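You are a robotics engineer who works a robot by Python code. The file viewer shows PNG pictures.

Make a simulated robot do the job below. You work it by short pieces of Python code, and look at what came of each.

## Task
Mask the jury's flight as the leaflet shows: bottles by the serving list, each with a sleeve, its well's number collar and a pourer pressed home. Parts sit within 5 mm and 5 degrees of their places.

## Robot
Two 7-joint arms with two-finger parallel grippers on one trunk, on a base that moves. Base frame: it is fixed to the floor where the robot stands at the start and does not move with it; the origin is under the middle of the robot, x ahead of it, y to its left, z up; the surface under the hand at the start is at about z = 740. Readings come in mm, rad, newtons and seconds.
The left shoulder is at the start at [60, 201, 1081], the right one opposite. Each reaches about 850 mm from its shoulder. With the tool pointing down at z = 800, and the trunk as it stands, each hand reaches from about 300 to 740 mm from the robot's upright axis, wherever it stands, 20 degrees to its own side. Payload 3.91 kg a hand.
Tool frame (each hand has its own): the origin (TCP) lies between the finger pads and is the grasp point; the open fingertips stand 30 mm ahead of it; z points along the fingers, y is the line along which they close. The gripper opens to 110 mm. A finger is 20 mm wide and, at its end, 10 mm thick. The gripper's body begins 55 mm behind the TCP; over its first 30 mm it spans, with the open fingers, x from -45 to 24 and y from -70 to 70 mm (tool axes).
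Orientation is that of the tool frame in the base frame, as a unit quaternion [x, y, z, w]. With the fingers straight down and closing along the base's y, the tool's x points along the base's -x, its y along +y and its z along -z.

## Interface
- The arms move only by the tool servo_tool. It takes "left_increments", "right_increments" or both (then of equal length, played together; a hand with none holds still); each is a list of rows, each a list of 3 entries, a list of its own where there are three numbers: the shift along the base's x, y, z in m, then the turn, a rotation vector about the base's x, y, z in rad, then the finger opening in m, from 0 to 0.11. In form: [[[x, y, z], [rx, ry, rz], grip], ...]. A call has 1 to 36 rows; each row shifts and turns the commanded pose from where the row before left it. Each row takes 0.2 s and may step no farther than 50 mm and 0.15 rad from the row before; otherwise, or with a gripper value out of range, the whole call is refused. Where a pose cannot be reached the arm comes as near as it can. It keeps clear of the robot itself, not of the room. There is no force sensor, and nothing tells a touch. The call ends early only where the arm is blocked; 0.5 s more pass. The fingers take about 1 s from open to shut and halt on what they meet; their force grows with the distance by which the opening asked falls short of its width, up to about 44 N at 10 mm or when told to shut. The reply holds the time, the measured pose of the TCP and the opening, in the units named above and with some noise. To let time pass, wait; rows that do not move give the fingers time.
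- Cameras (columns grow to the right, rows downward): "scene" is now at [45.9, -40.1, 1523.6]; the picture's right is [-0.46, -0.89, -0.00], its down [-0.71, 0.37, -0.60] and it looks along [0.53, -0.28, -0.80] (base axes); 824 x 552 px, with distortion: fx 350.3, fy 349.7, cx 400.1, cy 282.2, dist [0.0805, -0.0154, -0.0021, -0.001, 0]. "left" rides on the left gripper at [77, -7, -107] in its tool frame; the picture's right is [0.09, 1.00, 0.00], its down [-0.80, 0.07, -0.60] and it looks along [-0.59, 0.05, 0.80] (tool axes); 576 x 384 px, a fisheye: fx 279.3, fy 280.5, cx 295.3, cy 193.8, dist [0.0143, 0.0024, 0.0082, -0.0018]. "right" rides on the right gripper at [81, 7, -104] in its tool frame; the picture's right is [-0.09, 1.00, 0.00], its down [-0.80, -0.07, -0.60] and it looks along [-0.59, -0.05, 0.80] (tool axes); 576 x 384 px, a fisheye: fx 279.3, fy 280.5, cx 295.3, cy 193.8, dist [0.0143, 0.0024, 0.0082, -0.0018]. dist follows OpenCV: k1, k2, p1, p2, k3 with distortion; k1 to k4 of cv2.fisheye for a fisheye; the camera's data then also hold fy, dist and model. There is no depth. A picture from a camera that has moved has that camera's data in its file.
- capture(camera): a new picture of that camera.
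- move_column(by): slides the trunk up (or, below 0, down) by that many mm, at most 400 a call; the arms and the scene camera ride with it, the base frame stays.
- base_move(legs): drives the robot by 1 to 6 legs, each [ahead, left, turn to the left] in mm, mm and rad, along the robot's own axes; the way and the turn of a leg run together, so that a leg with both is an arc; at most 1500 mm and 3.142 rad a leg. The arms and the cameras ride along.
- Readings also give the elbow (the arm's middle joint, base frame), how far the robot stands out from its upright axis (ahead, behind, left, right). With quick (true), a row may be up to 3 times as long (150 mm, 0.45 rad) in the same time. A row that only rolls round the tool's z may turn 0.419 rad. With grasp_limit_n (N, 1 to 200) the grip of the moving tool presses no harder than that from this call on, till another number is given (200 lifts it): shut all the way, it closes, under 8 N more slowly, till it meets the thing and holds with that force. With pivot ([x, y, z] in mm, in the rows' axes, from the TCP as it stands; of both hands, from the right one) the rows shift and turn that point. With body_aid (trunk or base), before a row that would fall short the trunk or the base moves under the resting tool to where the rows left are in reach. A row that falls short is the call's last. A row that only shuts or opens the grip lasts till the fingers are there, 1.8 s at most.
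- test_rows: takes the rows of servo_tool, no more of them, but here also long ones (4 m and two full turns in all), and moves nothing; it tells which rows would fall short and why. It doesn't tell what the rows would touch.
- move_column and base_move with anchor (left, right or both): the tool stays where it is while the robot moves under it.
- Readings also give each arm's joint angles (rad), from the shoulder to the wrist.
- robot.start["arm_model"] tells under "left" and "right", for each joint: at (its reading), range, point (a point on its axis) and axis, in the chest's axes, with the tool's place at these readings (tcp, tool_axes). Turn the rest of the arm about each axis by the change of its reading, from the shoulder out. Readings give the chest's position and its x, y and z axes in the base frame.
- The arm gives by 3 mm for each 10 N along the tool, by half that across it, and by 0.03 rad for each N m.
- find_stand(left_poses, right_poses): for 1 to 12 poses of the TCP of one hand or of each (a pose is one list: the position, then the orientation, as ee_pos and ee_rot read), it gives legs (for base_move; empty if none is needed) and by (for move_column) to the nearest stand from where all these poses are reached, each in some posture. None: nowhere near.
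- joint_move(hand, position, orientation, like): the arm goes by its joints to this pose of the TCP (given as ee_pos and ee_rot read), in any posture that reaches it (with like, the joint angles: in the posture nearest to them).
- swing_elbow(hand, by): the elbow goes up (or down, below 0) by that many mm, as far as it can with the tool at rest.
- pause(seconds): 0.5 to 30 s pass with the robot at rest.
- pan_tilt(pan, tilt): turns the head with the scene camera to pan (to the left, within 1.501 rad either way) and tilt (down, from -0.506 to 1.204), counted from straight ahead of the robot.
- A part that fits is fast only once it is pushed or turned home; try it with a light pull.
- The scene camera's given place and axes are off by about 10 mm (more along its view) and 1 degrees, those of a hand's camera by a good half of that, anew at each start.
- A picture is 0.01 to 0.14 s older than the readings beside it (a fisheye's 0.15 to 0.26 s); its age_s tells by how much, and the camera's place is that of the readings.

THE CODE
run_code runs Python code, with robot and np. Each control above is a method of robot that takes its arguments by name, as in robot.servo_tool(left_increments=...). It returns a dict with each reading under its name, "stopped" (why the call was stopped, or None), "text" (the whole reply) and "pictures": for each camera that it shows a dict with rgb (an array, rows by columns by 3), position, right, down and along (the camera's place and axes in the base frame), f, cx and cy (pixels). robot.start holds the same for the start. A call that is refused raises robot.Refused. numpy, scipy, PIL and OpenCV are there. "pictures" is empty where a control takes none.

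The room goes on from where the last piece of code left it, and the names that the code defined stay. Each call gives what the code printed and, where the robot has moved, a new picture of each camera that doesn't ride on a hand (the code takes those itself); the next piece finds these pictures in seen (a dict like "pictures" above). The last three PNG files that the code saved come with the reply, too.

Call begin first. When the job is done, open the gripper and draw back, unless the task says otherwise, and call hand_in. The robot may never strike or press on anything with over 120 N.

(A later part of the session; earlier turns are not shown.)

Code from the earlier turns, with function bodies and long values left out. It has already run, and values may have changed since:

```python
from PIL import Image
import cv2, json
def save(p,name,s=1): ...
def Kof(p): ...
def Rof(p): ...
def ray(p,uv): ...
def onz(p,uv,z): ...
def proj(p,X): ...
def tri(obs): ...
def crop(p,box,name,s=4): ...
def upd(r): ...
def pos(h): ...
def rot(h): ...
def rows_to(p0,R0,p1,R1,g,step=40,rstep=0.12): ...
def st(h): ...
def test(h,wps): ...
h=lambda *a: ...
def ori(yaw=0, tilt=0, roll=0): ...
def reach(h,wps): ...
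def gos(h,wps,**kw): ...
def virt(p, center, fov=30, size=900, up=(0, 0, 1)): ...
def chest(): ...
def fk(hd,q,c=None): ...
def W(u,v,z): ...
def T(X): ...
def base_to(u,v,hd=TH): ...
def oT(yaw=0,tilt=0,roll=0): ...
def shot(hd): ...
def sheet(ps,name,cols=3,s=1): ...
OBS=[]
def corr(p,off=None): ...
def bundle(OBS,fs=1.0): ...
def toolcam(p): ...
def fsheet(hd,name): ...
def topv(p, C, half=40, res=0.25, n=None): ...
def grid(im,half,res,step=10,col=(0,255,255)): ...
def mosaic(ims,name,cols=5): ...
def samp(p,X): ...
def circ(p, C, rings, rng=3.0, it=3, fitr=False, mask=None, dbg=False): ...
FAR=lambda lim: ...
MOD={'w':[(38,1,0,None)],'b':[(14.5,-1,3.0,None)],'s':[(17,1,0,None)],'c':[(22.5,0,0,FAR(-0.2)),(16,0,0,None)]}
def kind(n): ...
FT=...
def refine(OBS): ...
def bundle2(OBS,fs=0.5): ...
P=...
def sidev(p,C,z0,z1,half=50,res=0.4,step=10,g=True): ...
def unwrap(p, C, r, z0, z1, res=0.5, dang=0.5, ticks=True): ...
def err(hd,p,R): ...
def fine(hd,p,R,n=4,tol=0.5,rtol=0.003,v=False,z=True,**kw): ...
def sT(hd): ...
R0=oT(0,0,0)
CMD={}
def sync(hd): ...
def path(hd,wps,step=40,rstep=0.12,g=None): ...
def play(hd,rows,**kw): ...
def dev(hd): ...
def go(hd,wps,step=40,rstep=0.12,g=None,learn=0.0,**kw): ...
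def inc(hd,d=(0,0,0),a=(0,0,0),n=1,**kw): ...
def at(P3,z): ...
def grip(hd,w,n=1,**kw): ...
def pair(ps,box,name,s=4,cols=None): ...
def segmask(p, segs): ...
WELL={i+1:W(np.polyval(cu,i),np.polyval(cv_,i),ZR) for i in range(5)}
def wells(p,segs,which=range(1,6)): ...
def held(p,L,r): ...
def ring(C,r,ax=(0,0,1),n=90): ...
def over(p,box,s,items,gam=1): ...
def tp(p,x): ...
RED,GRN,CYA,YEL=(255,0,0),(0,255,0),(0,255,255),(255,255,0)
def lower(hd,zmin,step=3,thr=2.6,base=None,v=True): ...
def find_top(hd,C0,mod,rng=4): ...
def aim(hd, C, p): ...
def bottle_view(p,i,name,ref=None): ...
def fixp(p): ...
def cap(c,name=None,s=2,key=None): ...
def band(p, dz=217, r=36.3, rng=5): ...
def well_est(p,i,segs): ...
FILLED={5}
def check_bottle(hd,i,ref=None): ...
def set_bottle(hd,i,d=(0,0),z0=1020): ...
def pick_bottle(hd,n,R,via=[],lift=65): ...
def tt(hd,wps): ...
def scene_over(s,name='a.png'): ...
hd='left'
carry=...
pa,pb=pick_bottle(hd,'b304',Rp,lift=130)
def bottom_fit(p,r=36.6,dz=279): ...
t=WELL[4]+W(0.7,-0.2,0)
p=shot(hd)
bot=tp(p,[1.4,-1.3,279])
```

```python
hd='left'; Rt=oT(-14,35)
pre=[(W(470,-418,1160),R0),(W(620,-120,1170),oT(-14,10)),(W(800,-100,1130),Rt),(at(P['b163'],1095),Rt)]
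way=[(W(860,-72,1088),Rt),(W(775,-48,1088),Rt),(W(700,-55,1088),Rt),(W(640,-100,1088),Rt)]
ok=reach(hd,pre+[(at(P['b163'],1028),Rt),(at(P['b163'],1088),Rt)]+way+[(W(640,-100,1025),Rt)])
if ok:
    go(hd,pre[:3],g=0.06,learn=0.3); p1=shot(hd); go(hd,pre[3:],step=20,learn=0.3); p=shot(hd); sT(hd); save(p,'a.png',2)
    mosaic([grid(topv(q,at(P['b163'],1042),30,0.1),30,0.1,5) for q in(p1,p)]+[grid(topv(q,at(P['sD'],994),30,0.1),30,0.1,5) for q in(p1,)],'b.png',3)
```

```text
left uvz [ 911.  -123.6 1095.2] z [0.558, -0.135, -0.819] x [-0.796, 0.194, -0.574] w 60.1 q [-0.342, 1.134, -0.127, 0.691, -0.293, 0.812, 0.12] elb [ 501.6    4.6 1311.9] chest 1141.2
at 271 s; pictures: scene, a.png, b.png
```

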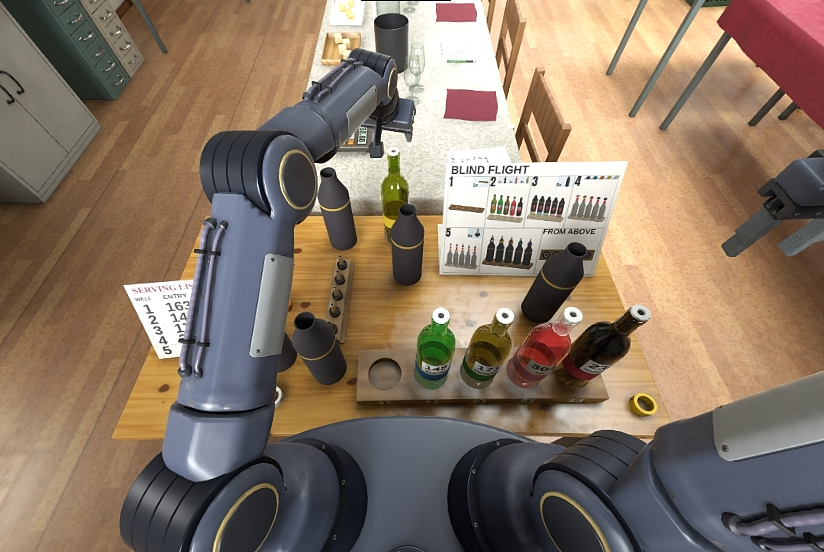

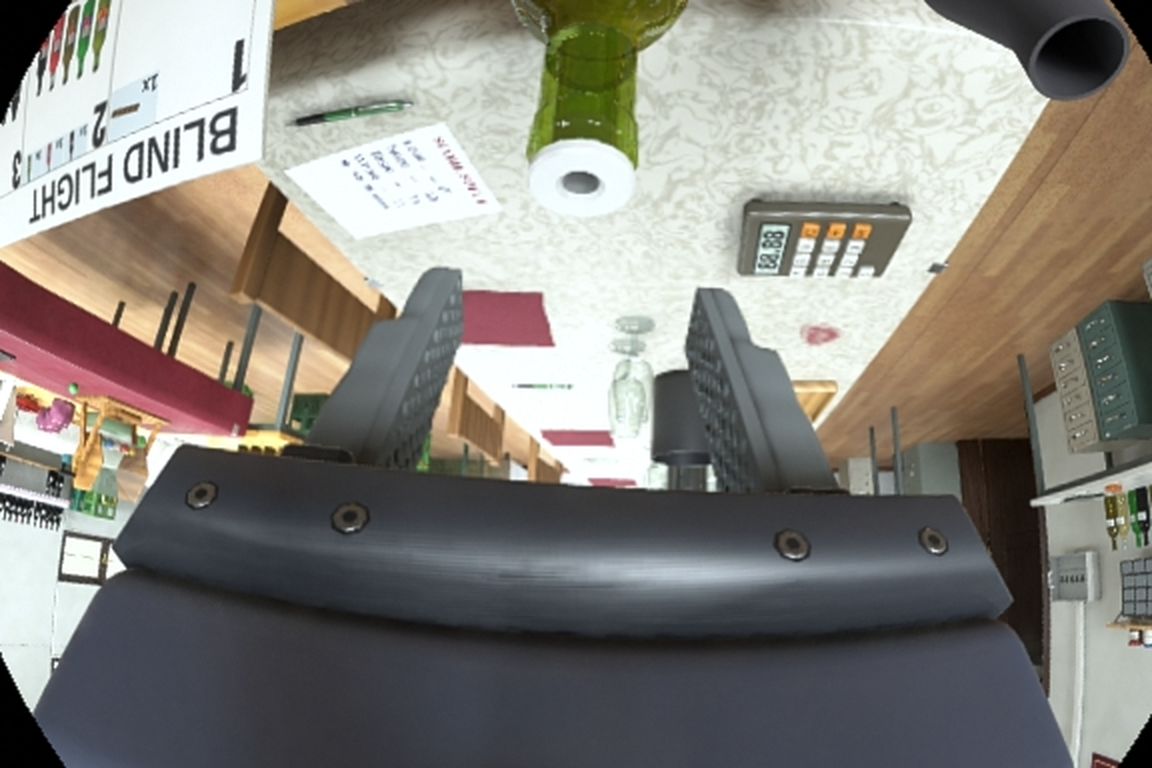

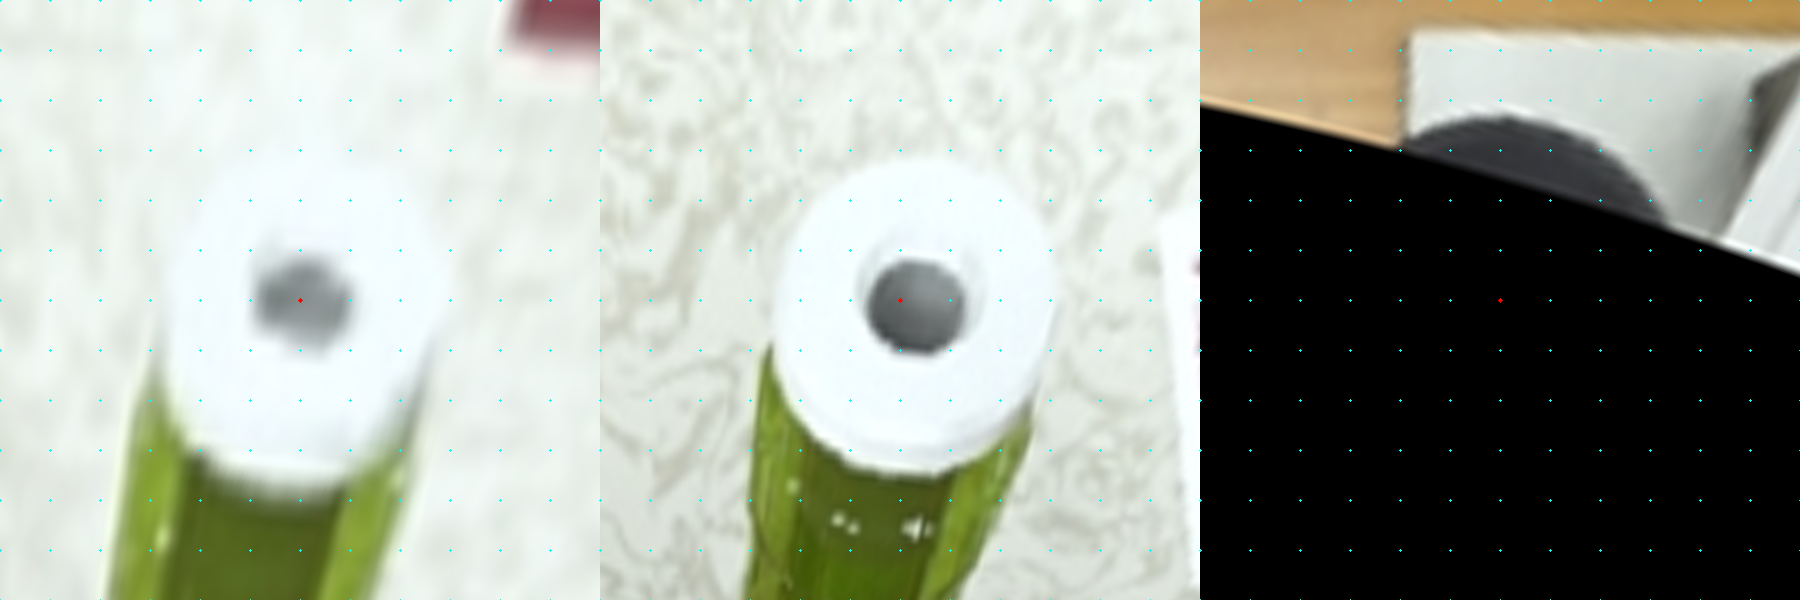

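```python
C=at(P['b163'],1042)+W(0.5,-1.8,0); t=aim(hd,C,p)
go(hd,[(at(t,1028),Rt)],step=15); p=shot(hd); print(dev(hd))
print(p['R'].inv().apply(C-p['tcp']))
mosaic([over(p,(200,80,380,250),5,[(ring(C,14.2,n=40),RED),(tp(p,[0,0,0])[None],GRN)])],'a.png',1)
```

```text
(array([ 0.1, -0.3, -0.9]), array([ 3. ,  1. , -2.4]))
[ -9.3  -0.1 -11.2]
at 273 s; pictures: scene, a.png
```

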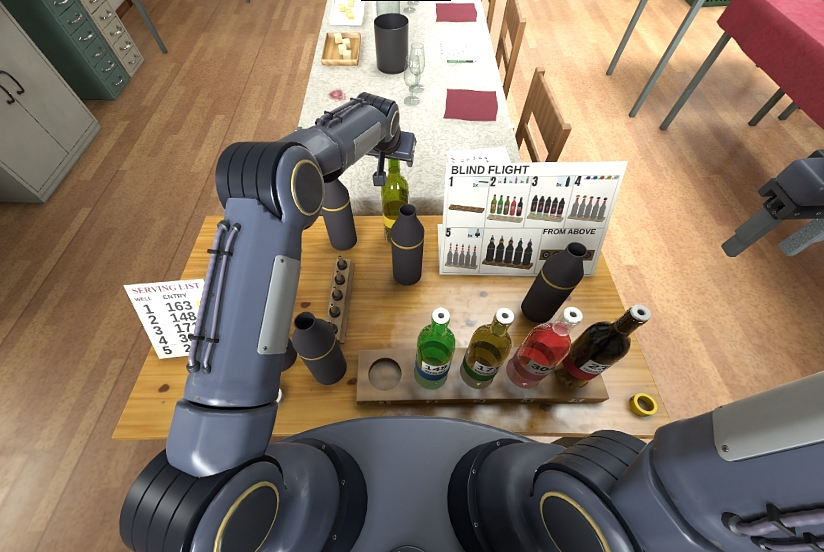

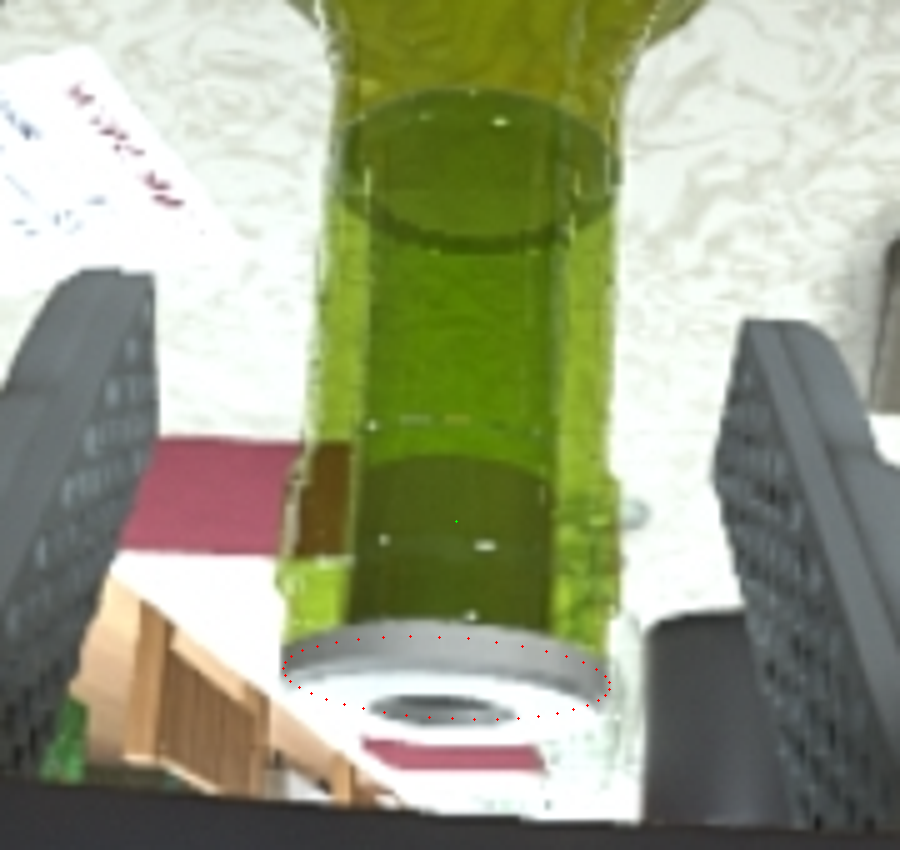

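```python
inc(hd,(-1.5,0.4,0)); grip(hd,36); print(grip(hd,0)); pa=shot(hd)
inc(hd,(0,0,15),n=3); inc(hd,(0,0,45),n=3); pb=shot(hd); print(dev(hd))
pair([pa,pb],(200,0,380,250),'a.png',4)
```

```text
29.2
(array([-0.6,  0.1, -0.5]), array([ 4.3,  4.7, -6.4]))
at 278 s; pictures: scene, a.png
```

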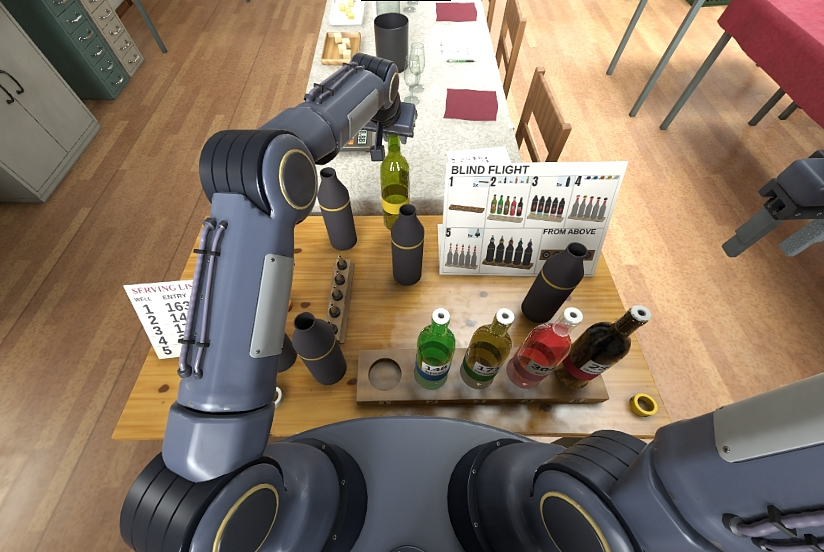

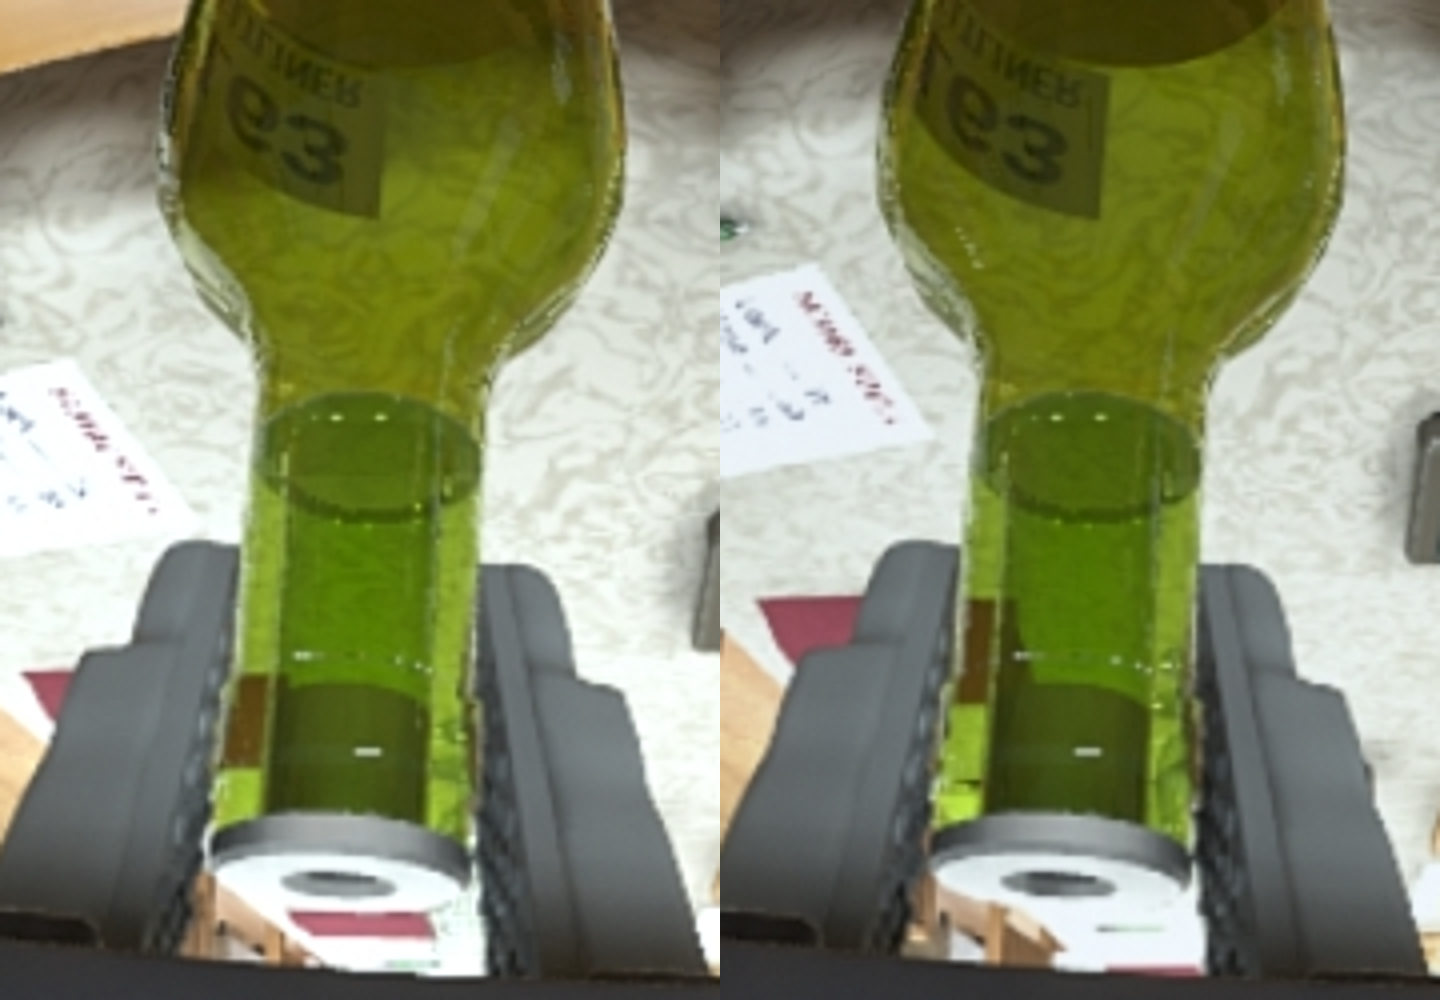

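```python
gos(hd,way+[(W(640,-100,1040),Rt)],step=15)
z=lower(hd,1020,step=2.5,thr=2.5); print(z)
inc(hd,(0,0,1.5)); grip(hd,36); grip(hd,60)
go(hd,[(at(CMD[hd][0],1130),None)],step=20)
P['b163']=W(640,-100,1043)
```

```text
[(1037.5, [0.1, 0.5, -0.2]), (1035.0, [1.3, -0.3, 0.2]), (1032.5, [0.2, 0.0, -0.0]), (1030.0, [-0.7, 0.8, 0.3]), (1027.5, [0.6, 0.1, 0.2]), (1025.0, [0.5, 0.2, 2.7])]
1027.7
at 292 s; pictures: scene
```

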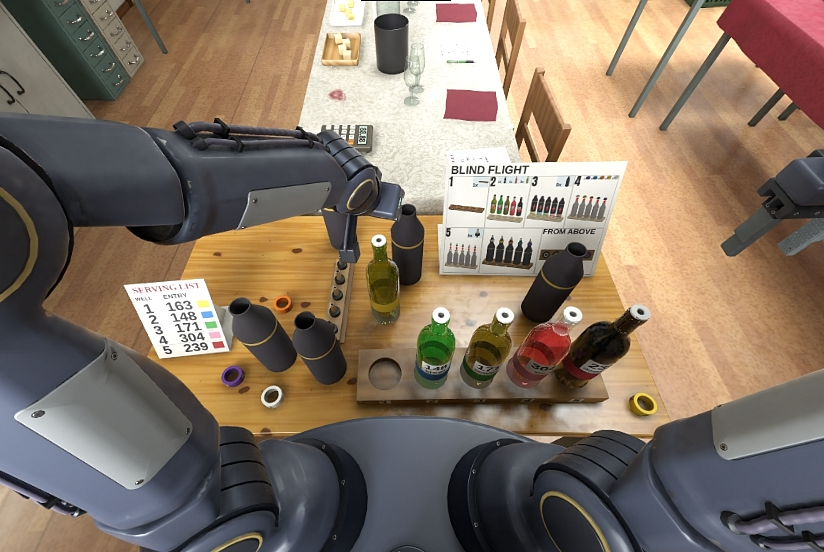

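```python
Rp=oT(118)
ok=reach(hd,[(W(640,-100,1150),oT(0)),(W(640,-100,1140),Rp),(W(640,-100,1020),Rp),(W(640,-100,1085),Rp),(W(540,-100,1085),R0),(at(WELL[1],1085),R0),(at(WELL[1],1030),R0),(at(WELL[1],1150),R0)])
if ok:
    pa,pb=pick_bottle(hd,'b163',Rp,via=[(W(640,-100,1150),oT(0))])
    gos(hd,[(W(590,-100,1085),R0),(W(540,-100.5,1085),R0)],step=15); print(dev(hd))
    p=shot(hd); save(p,'b.png',2)
    ww=wells(p,[held(p,282,38)]+[(at(WELL[j],1058),WELL[j],39) for j in FILLED],[1])
    for q in(pa,pb,p):
        C,e,ni=band(q,182); print('band',q['R'].inv().apply(C-q['tcp']),round(e,2),ni,end=' ')
        C,e,ni=bottom_fit(q); print('bottom',q['R'].inv().apply(C-q['tcp']),round(e,2),ni,T(C-q['tcp']))
    print(T(p['tcp']),T(CMD[hd][0]))
```

```text
top [ 642.2  -95.3 1043. ] shift [2.2 4.7] e 0.14 70
  top [ 641.   -95.3 1043. ] shift [-1.1 -0. ] e 0.10 67
(array([ 0.8, -1.8,  0.6]), array([ 8.1, -1.6, -0.1]))
width 29.8
(array([0.4, 0. , 0.8]), array([ 3.5,  2.7, -0.1]))
(array([-0.8,  1.3,  1.2]), array([-0.4,  4. ,  1.6]))
 well 1 off [-1.4 -0.2] e 0.22 31
band [  4.7  -1.2 182. ] 0.18 16 bottom [  1.5  -0.6 279. ] 0.14 20 [  -0.4    0.5 -279. ]
band [  4.7  -1.3 182. ] 0.17 16 bottom [  1.5  -0.9 279. ] 0.11 21 [   0.6    0.5 -279. ]
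band [ -1.2   2.3 182. ] 0.74 9 bottom [ -0.9  -3.7 279. ] 0.5 11 [   0.3   -3.9 -279. ]
[ 538.  -100.7 1086.2] [ 540.  -100.5 1085. ]
at 312 s; pictures: scene, b.png
```

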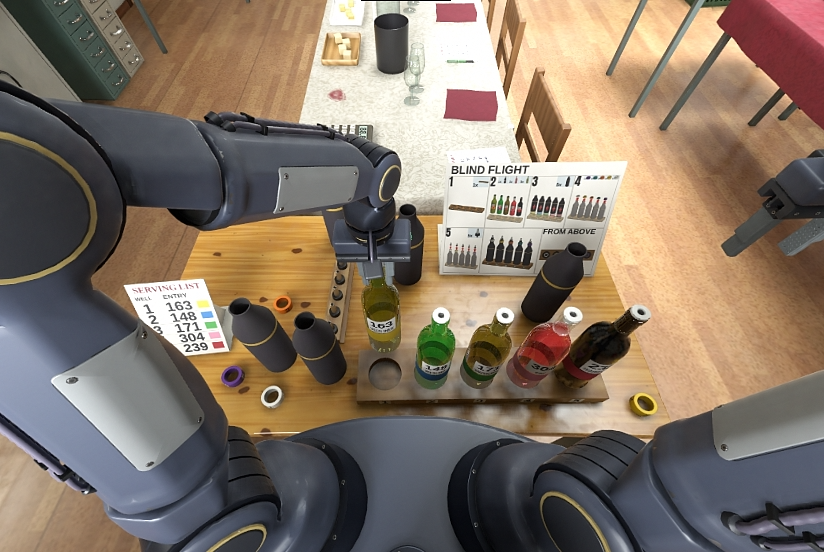

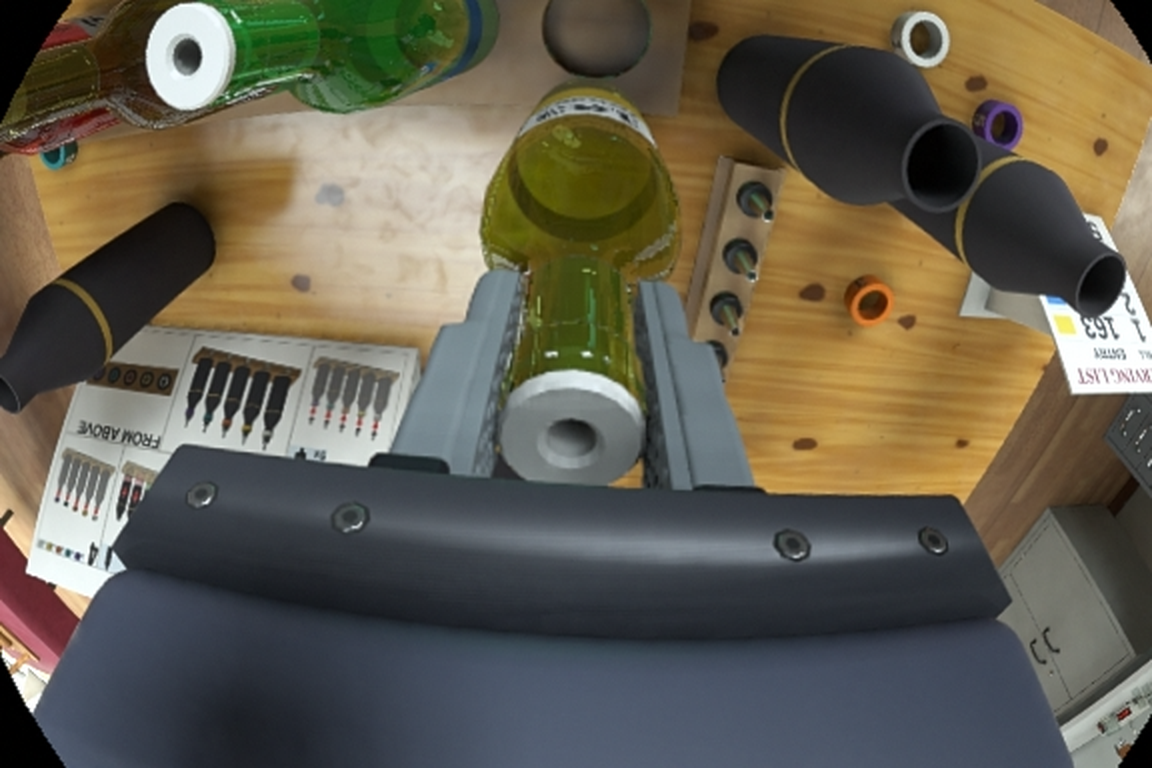

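```python
t=WELL[1]+W(1.8,0.3,0)
gos(hd,[(at(t,1085),R0),(at(t,1062),R0)],step=12); print(dev(hd))
p=shot(hd)
bot=tp(p,[1.5,-0.75,279]); print(T(bot),T(WELL[1]))
mosaic([over(pb,(225,10,365,110),8,[(ring(tp(pb,[1.5,-0.75,279]),36.6,n=40),RED)],0.7),over(p,(225,10,365,110),8,[(ring(bot,36.6,n=40),RED),(ring(WELL[1],38.4,n=40),CYA)],0.7)],'a.png',1)
```

```text
(array([-1.7, -0.4, -0.6]), array([-0.4,  4. ,  1.6]))
[ 463.9 -101.9  783. ] [ 466.3 -100.7  773. ]
at 314 s; pictures: scene, a.png
```

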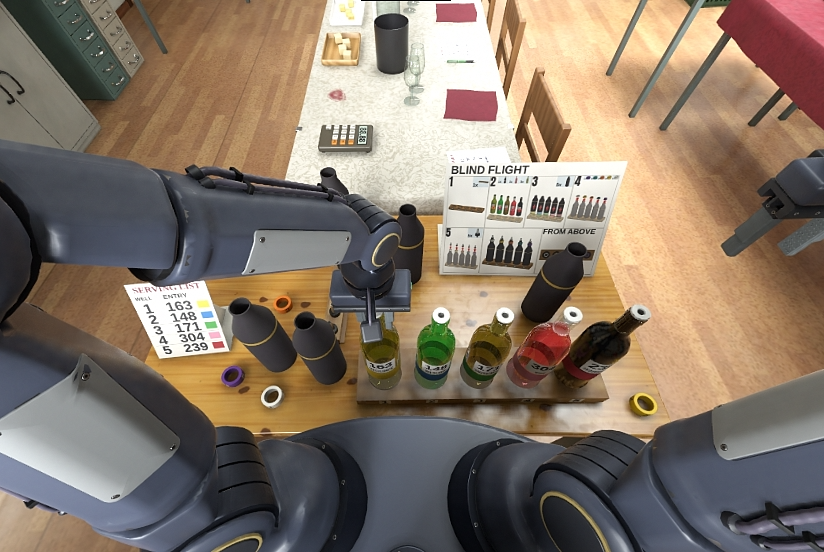

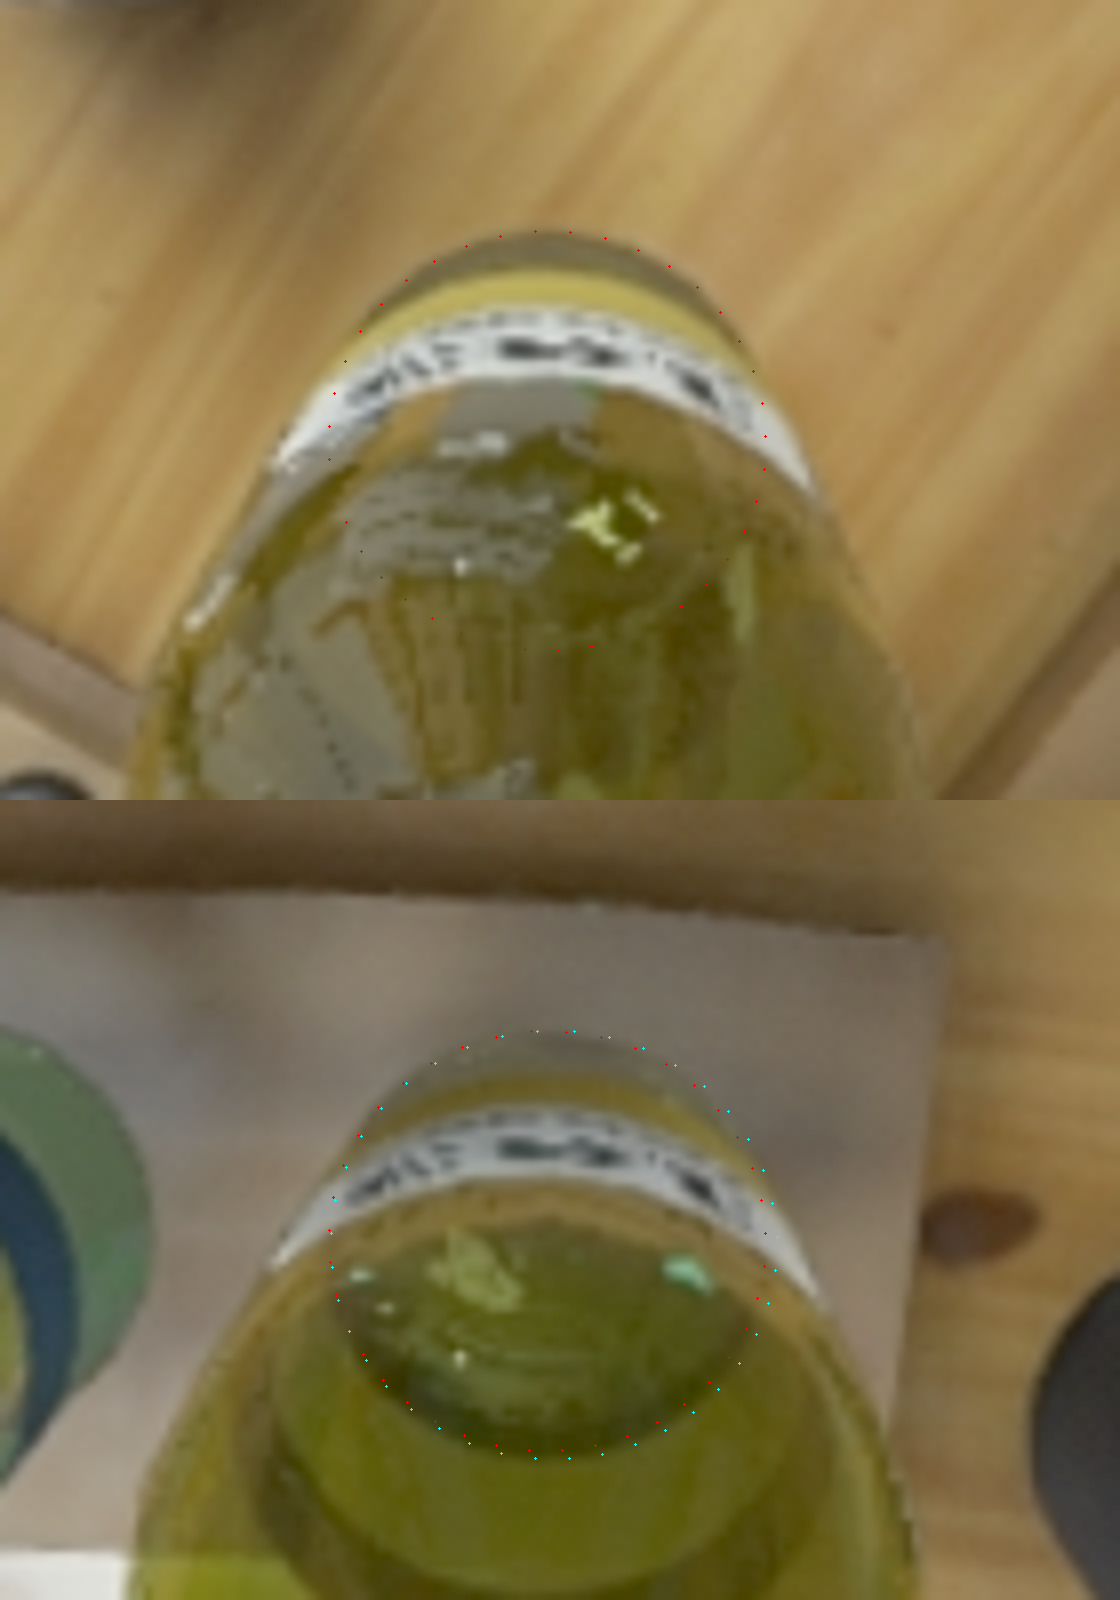

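```python
inc(hd,(2.3,0.7,-3)); p=shot(hd)
bot=tp(p,[1.5,-0.75,279]); print(T(bot),T(WELL[1]))
mosaic([over(p,(225,10,365,110),9,[(ring(bot,36.6,n=40),RED),(ring(WELL[1],38.4,n=40),CYA)],0.7)],'a.png',1)
```

```text
[ 467.8 -100.6  779.2] [ 466.3 -100.7  773. ]
at 315 s; pictures: scene, a.png
```

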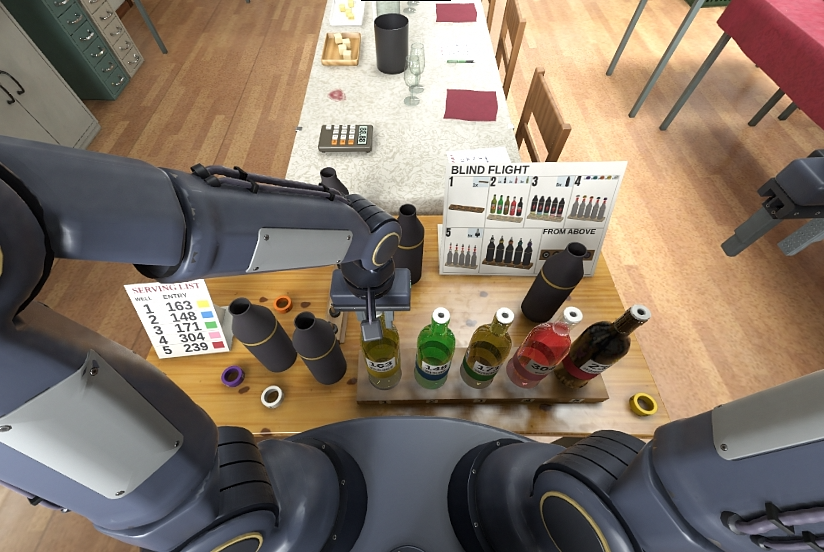

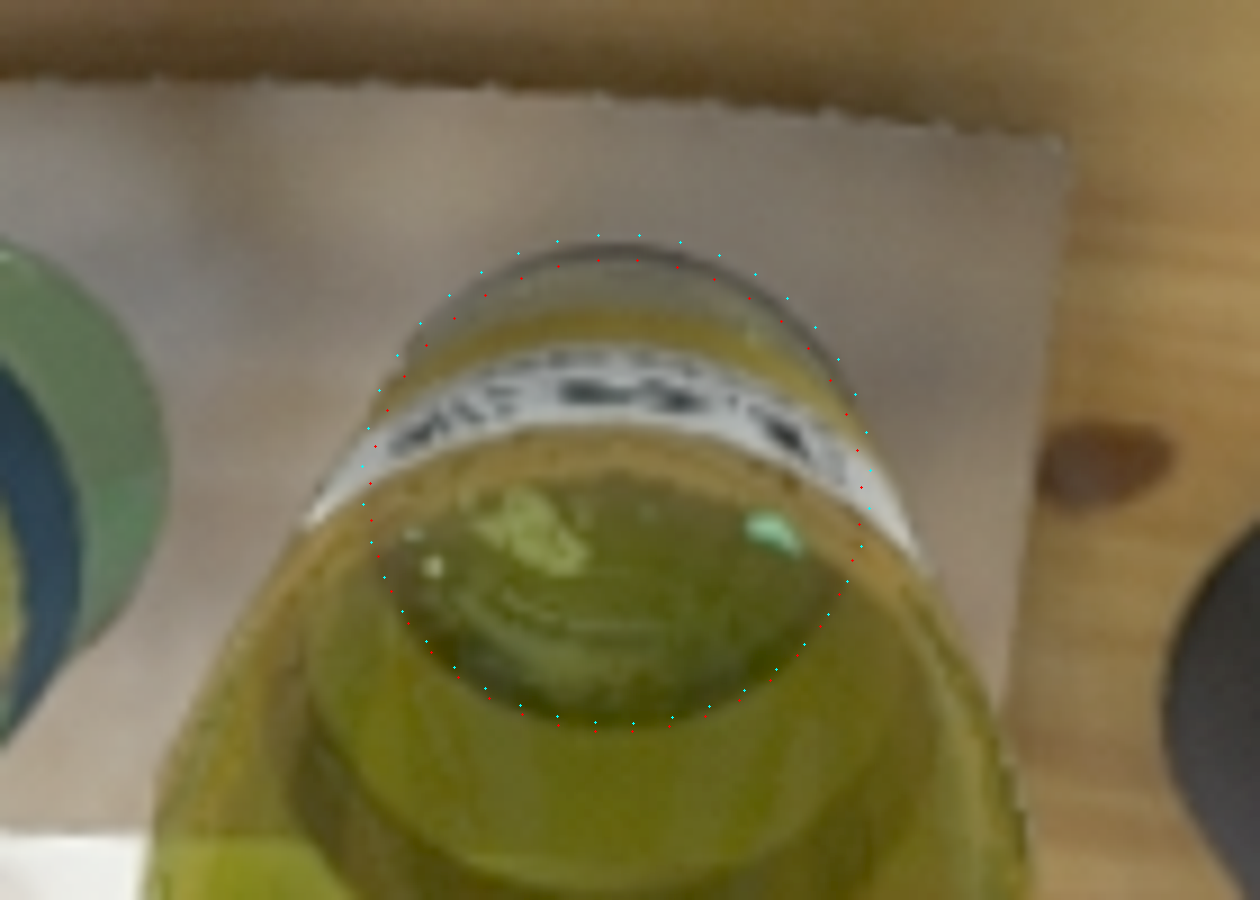

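```python
set_bottle(hd,1,(0,0.2))
SV=[]
for u,v,z,yaw in [(466,-150,1115,0),(480,-150,1115,60),(480,-150,1115,-50),(480,-260,1115,0),(480,-260,1115,70),(490,-370,1115,0)]:
    wp=[(W(u,v,z),oT(yaw))]
    if reach('left',wp): go('left',wp,g=0.11,learn=0.3); SV.append(shot('left'))
gos('left',[(W(520,-100,1150),R0),(W(500,300,1150),R0)],learn=0.3)
gos('right',[(W(480,-560,1150),R0)],g=0.11,learn=0.3)
for u,v,z,yaw in [(480,-470,1115,0),(480,-470,1115,60),(480,-470,1115,-60),(480,-365,1115,0),(480,-365,1115,-70),(480,-260,1115,0),(480,-260,1115,60)]:
    wp=[(W(u,v,z),oT(yaw))]
    if reach('right',wp): go('right',wp,learn=0.3); SV.append(shot('right'))
gos('right',[(W(480,-400,1150),R0),(W(480,-650,1150),R0)],learn=0.3)
sheet(SV,'a.png',4,0.75)
```

```text
[(1053.0, [-1.4, -1.4, -0.1]), (1050.0, [-2.3, -0.8, 0.9]), (1047.0, [-2.1, -1.5, 0.9]), (1044.0, [-1.9, -1.7, 1.8]), (1041.0, [-2.5, 0.0, -0.3]), (1038.0, [-1.9, -0.9, -0.3]), (1035.0, [-2.6, -0.6, 1.1]), (1032.0, [0.2, -1.0, 2.8]), (1029.0, [-0.0, -1.4, 5.7])]
rest at 1034.7
top off [-0.2 -0.9] (0.3570151717452776, 39)
at 372 s; pictures: scene, a.png
```

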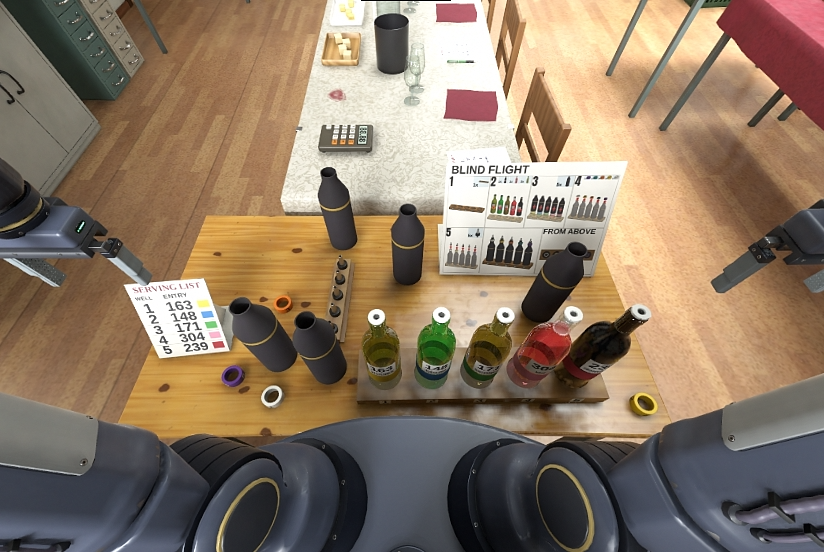

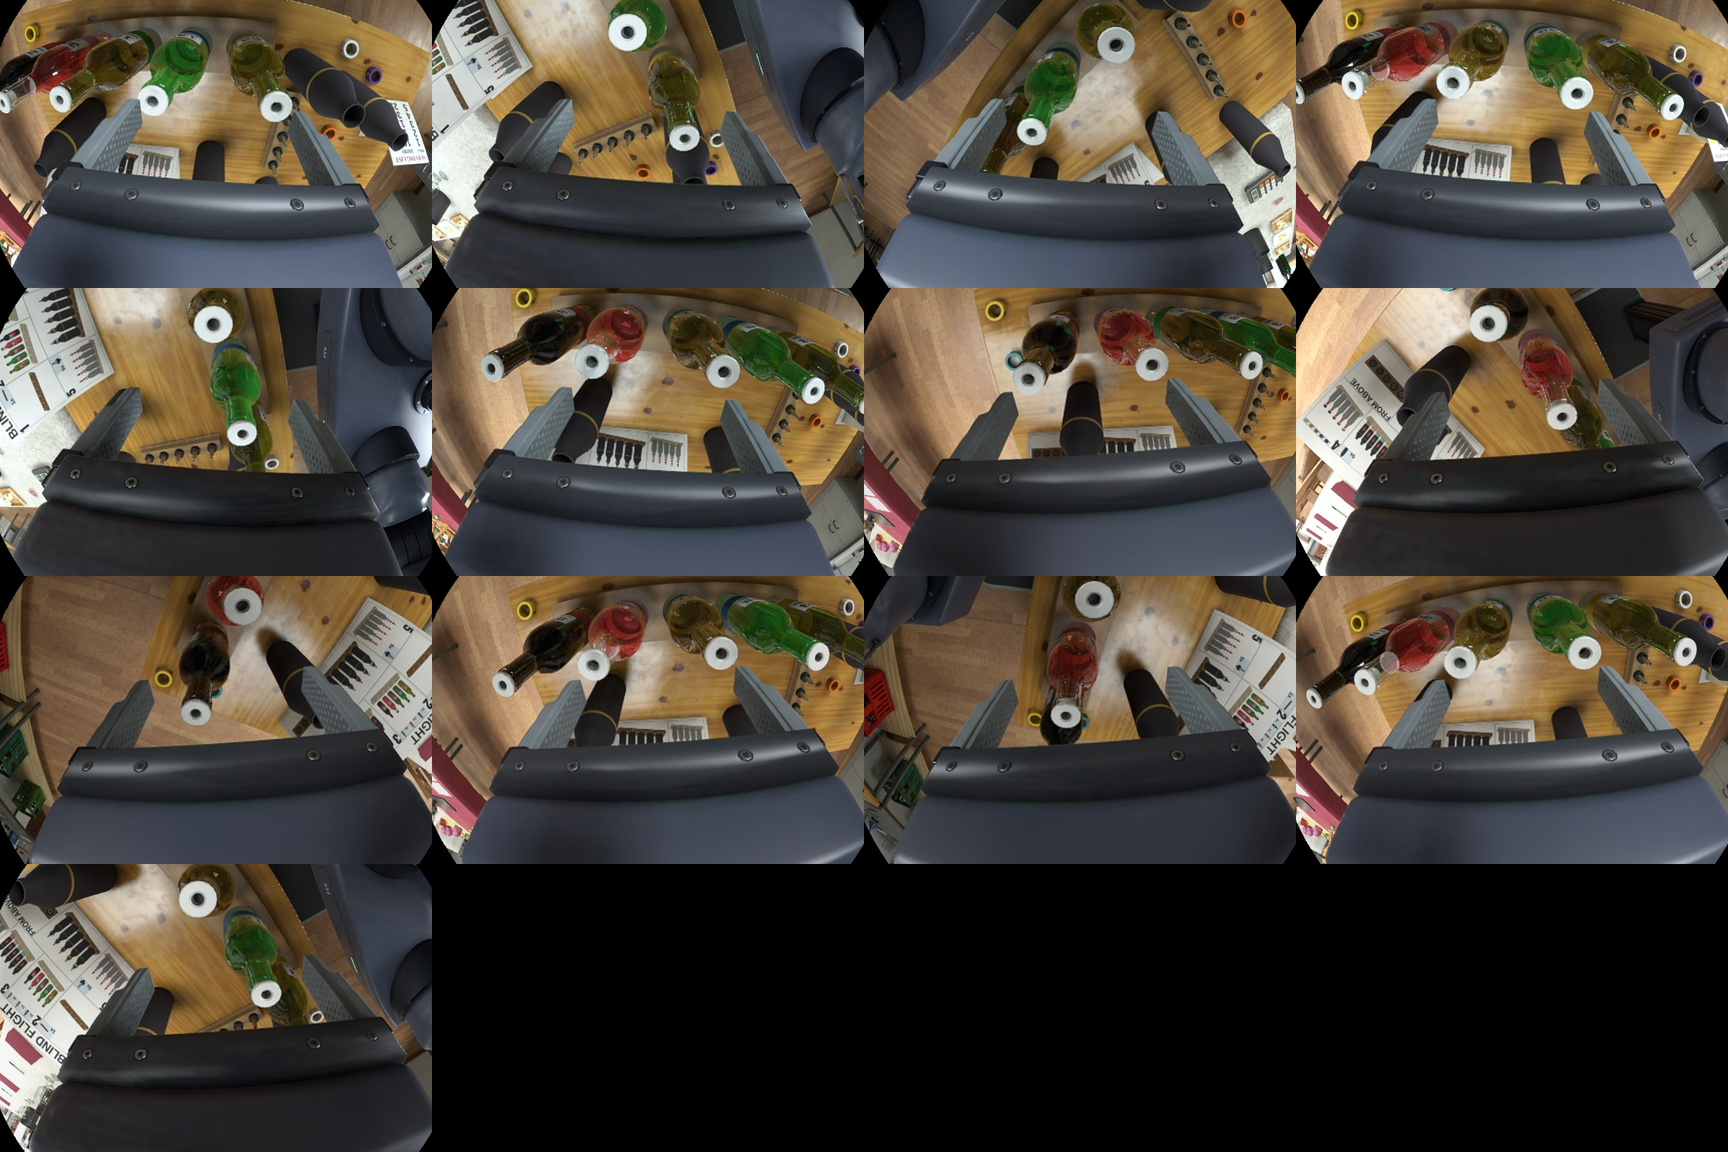

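```python
def visible(p,C,r=15):
    m=segmask(p,[]); return all(m(uv) for uv in proj(corr(p),ring(C,r,n=8)))
cand=[(p,i) for p in SV for i in WELL if visible(p,at(WELL[i],1058)) and np.linalg.norm(at(WELL[i],1058)-corr(p)['position'])<260]
print(len(cand))
for r_,hw in [(14.4,3),(14.1,3),(14.1,4),(13.9,4),(14.1,3.5),(14.25,3.5),(14.25,4),(14.0,4.5)]:
    es=[circ(p,at(WELL[i],1058),[(r_,-1,hw,None)],rng=4)[1:3] for p,i in cand]
    print(r_,hw,np.round(np.mean(es,0),3).tolist())
```

```text
30
14.4 3 [0.261, 52.933]
14.1 3 [0.158, 63.3]
14.1 4 [0.208, 58.4]
13.9 4 [0.192, 61.733]
14.1 3.5 [0.17, 62.367]
14.25 3.5 [0.222, 57.267]
14.25 4 [0.28, 52.3]
14.0 4.5 [0.235, 56.6]
at 372 s; pictures: none, as the robot has not moved
```

```python
for r_,hw in [(14.0,3),(13.9,3),(14.0,2.6),(14.1,2.6),(14.0,3.3)]:
    es=[circ(p,at(WELL[i],1058),[(r_,-1,hw,None)],rng=4)[1:3] for p,i in cand]
    print(r_,hw,np.round(np.mean(es,0),3).tolist())
MOD['b']=[(14.0,-1,3.0,None)]; MOD['t']=MOD['b']
OB3=[]
for p,i in cand:
    C,e,ni,_=circ(p,at(WELL[i],1058),MOD['b'],rng=4)
    if ni>40: OB3.append([p,'t%d'%i,proj(corr(p),C)])
for i in WELL: P['t%d'%i]=at(WELL[i],1058)
for n in ['b148','b171','b239','b163','b304']: P[n]=tri([(corr(p),uv) for p,m,uv in OBS if m==n])[0]
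O_=[o for o in refine(OBS) if o[1] not in('teal','yellow')]+OB3
P2=bundle2(O_)
for n in P2: print(n,T(P2[n]), T(P2[n]-WELL[int(n[1])])[:2] if n[0] in 'wt' and n[1].isdigit() else '')
for p0 in SV: print(p0['cam'],[(n,np.round(T(onz(corr(p),uv,P2[n][2])-P2[n])[:2],1).tolist()) for p,n,uv in OB3 if p is p0])
```

```text
14.0 3 [0.179, 62.467]
13.9 3 [0.214, 58.267]
14.0 2.6 [0.202, 59.8]
14.1 2.6 [0.164, 61.933]
14.0 3.3 [0.165, 63.233]
left [2.7 2.8 7.7] [0.01, 0.1, -0.03]
right [-3.2 10.7 10.2] [-0.37, -0.11, 0.19]
scene [-4.   1.8  5.3] [0.05, -0.55, 0.4]
rms 0.622076476202765 finger [ 0.9 -0.4  0.2] [-1.8  0.7 -1.7  0.1 -2.3 -0.2 -2.1 -0.  -0.9  0.4 -1.8 -0.2 -1.7  0.2 -2.4 -0.5 -0.4  0.4 -0.2  0.2 -0.4  0.6 -0.4 -0.4 -0.5 -0.7 -0.1  0.   0.2  0.4  0.
 -0.3 -0.1 -0.4 -0.5 -0.3 -0.1 -0.1  0.1  0. ]
b148 [ 651.3 -116.5 1044. ] 
b163 [ 910.8 -124.4 1041.3] 
b171 [ 607.1 -219.7 1043.3] 
b239 [ 653.2 -330.  1043.6] 
b304 [ 778.4  167.6 1046.9] 
orange [664.9 176.4 758.6] 
purple [472.7 256.3 755.6] 
sA [524.5 159.8 994.9] 
sB [493.2  34.6 995.1] 
sC [901.6  37.9 986. ] 
sD [ 770.7 -156.6  994.6] 
sE [ 650.6 -496.4  994.9] 
t1 [ 465.9 -103.3 1060.7] [-0.5 -2.6]
t2 [ 470.  -208.  1058.8] [ 1.9 -1.4]
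t3 [ 469.5 -310.7 1056.6] [-0.3  1.9]
t4 [ 471.2 -419.4 1056. ] [-0.5 -1. ]
t5 [ 474.5 -524.2 1055.5] [1.1 0.2]
w1 [ 466.4 -100.7  773.1] [ 0.1 -0.1]
w2 [ 468.2 -206.5  772.8] [0.1 0.1]
w3 [ 469.8 -312.5  772.5] [-0.1  0.1]
w4 [ 471.5 -418.6  771.9] [-0.1 -0.1]
w5 [ 473.3 -524.6  771.7] [-0.1 -0.2]
white [423.  154.1 759.1] 
left [('t3', [0.1, -0.5])]
left [('t1', [0.9, -0.2]), ('t2', [0.1, 0.1])]
left [('t1', [-2.0, 1.1]), ('t2', [-2.3, -0.7])]
left [('t1', [0.6, -0.9]), ('t2', [0.3, -0.8]), ('t4', [0.7, -1.7])]
left [('t2', [0.2, 0.1]), ('t3', [-0.0, 0.1])]
left [('t2', [-0.7, -0.2]), ('t3', [-0.3, -0.3]), ('t4', [0.2, -0.1]), ('t5', [0.8, -1.3])]
right [('t3', [-1.0, -0.4]), ('t5', [-1.1, 0.2])]
right [('t4', [0.1, -0.3]), ('t5', [-0.0, -0.0])]
right [('t4', [-0.4, 0.6]), ('t5', [-0.1, 0.2])]
right [('t2', [-0.1, 0.7]), ('t3', [0.2, 0.7]), ('t5', [0.2, 0.5])]
right [('t3', [-0.0, -0.1]), ('t4', [-0.3, 0.2])]
right [('t1', [-0.1, 0.7]), ('t3', [-0.0, 0.2]), ('t4', [0.0, 0.6])]
right [('t2', [0.6, -0.2]), ('t3', [0.5, -0.2])]
at 372 s; pictures: none, as the robot has not moved
```

```python
FT0=FT; FT={k:v*5 for k,v in FT0.items()}
P2=bundle2(O_); FT=FT0
for n in P2: P[n]=P2[n]
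for i in WELL: print(i,T(P['t%d'%i]))
MOD['b']=MOD['t']=[(14.05,-1,3.1,None)]
for hd,n,i in [('right','sE',5),('right','sD',4),('right','sD',3),('left','sB',1),('left','sA',2),('left','sA',3)]:
    print(hd,n,i,end=': ')
    tt(hd,[(at(P[n],1150),R0),(at(P[n],1000),R0),(at(P[n],1100),R0),(at(WELL[i]+W(110,0,0),1345),R0),(at(WELL[i],1345),R0),(at(WELL[i],1030),R0)])
```

```text
left [1.6 3.  8.1] [0.08, 0.22, -0.01]
right [-3.3 10.7 10.2] [-0.37, -0.1, 0.13]
scene [-3.5  1.8  5.4] [0.04, -0.58, 0.38]
rms 0.6182196297033841 finger [ 0.9 -0.4  0.1] [-0.2 -0.2 -0.4 -0.6  0.   0.   0.2  0.3  0.2 -0.1  0.  -0.3 -0.4 -0.3  0.1 -0.   0.3  0.1 -0.2  0.2 -0.4  0.5 -0.2 -0.2 -0.4 -0.6  0.   0.   0.2  0.3  0.2
 -0.1  0.  -0.3 -0.4 -0.3  0.1 -0.   0.3  0.1]
1 [ 465.7 -103.5 1060.8]
2 [ 470.5 -207.9 1058.1]
3 [ 469.7 -310.7 1056.4]
4 [ 471.2 -419.8 1056.2]
5 [ 474.6 -524.2 1055.6]
right sE 5: every row is in reach
right sD 4: every row is in reach
right sD 3: every row is in reach
left sB 1: every row is in reach
left sA 2: every row is in reach
left sA 3: left hand would fall short: row 4, 5 (row 4: joint 6 at its end (1 is at the shoulder); short by 31.0 mm and 0.017 rad; another posture of the arm reaches the last pose; with body_aid the robot looks for a place from which the rows are in reach)
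at 372 s; pictures: scene
```

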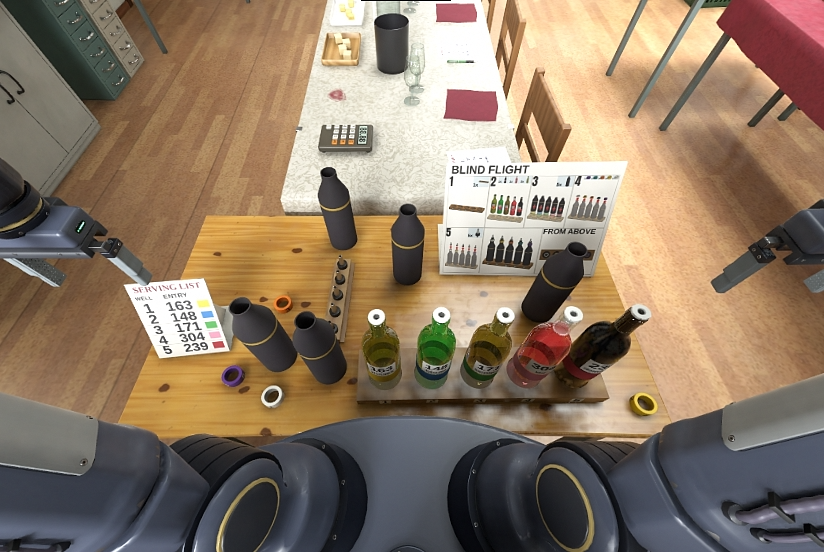

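```python
hd='right'
MOD['s']=[(17.2,1,0,lambda f,n:f<0.2),(19.2,0,0,lambda f,n:f>-0.1)]
def hover_sleeve(hd,n,R,via=[]):
    C0=at(P[n],994.5)
    gos(hd,via+[(at(C0,1130),R)],g=0.07,learn=0.3); go(hd,[(at(C0,1060),R)],step=25,learn=0.3)
    p=shot(hd); C,e,ni,_=circ(p,C0,MOD['s'],rng=4,mask=segmask(p,[])); print(T(C),'shift',T(C-C0)[:2],round(e,2),ni)
    im=topv(p,C,30,0.1); im=(255*(im/255.)**0.6).astype(np.uint8)
    for r_ in(17.2,19.2):
        for a in np.linspace(0,2*np.pi,36): cv2.circle(im,(int(300+r_*10*np.cos(a)),int(300+r_*10*np.sin(a))),1,RED,-1)
    mosaic([im,np.array(Image.fromarray(p['rgb']).resize((900,600)))],'a.png',2)
    return C,p
C,p=hover_sleeve(hd,'sE',R0,via=[(W(600,-600,1150),R0)])
```

```text
[ 652.1 -498.2  994.5] shift [ 1.8 -1.9] 0.27 53
at 376 s; pictures: scene, a.png
```

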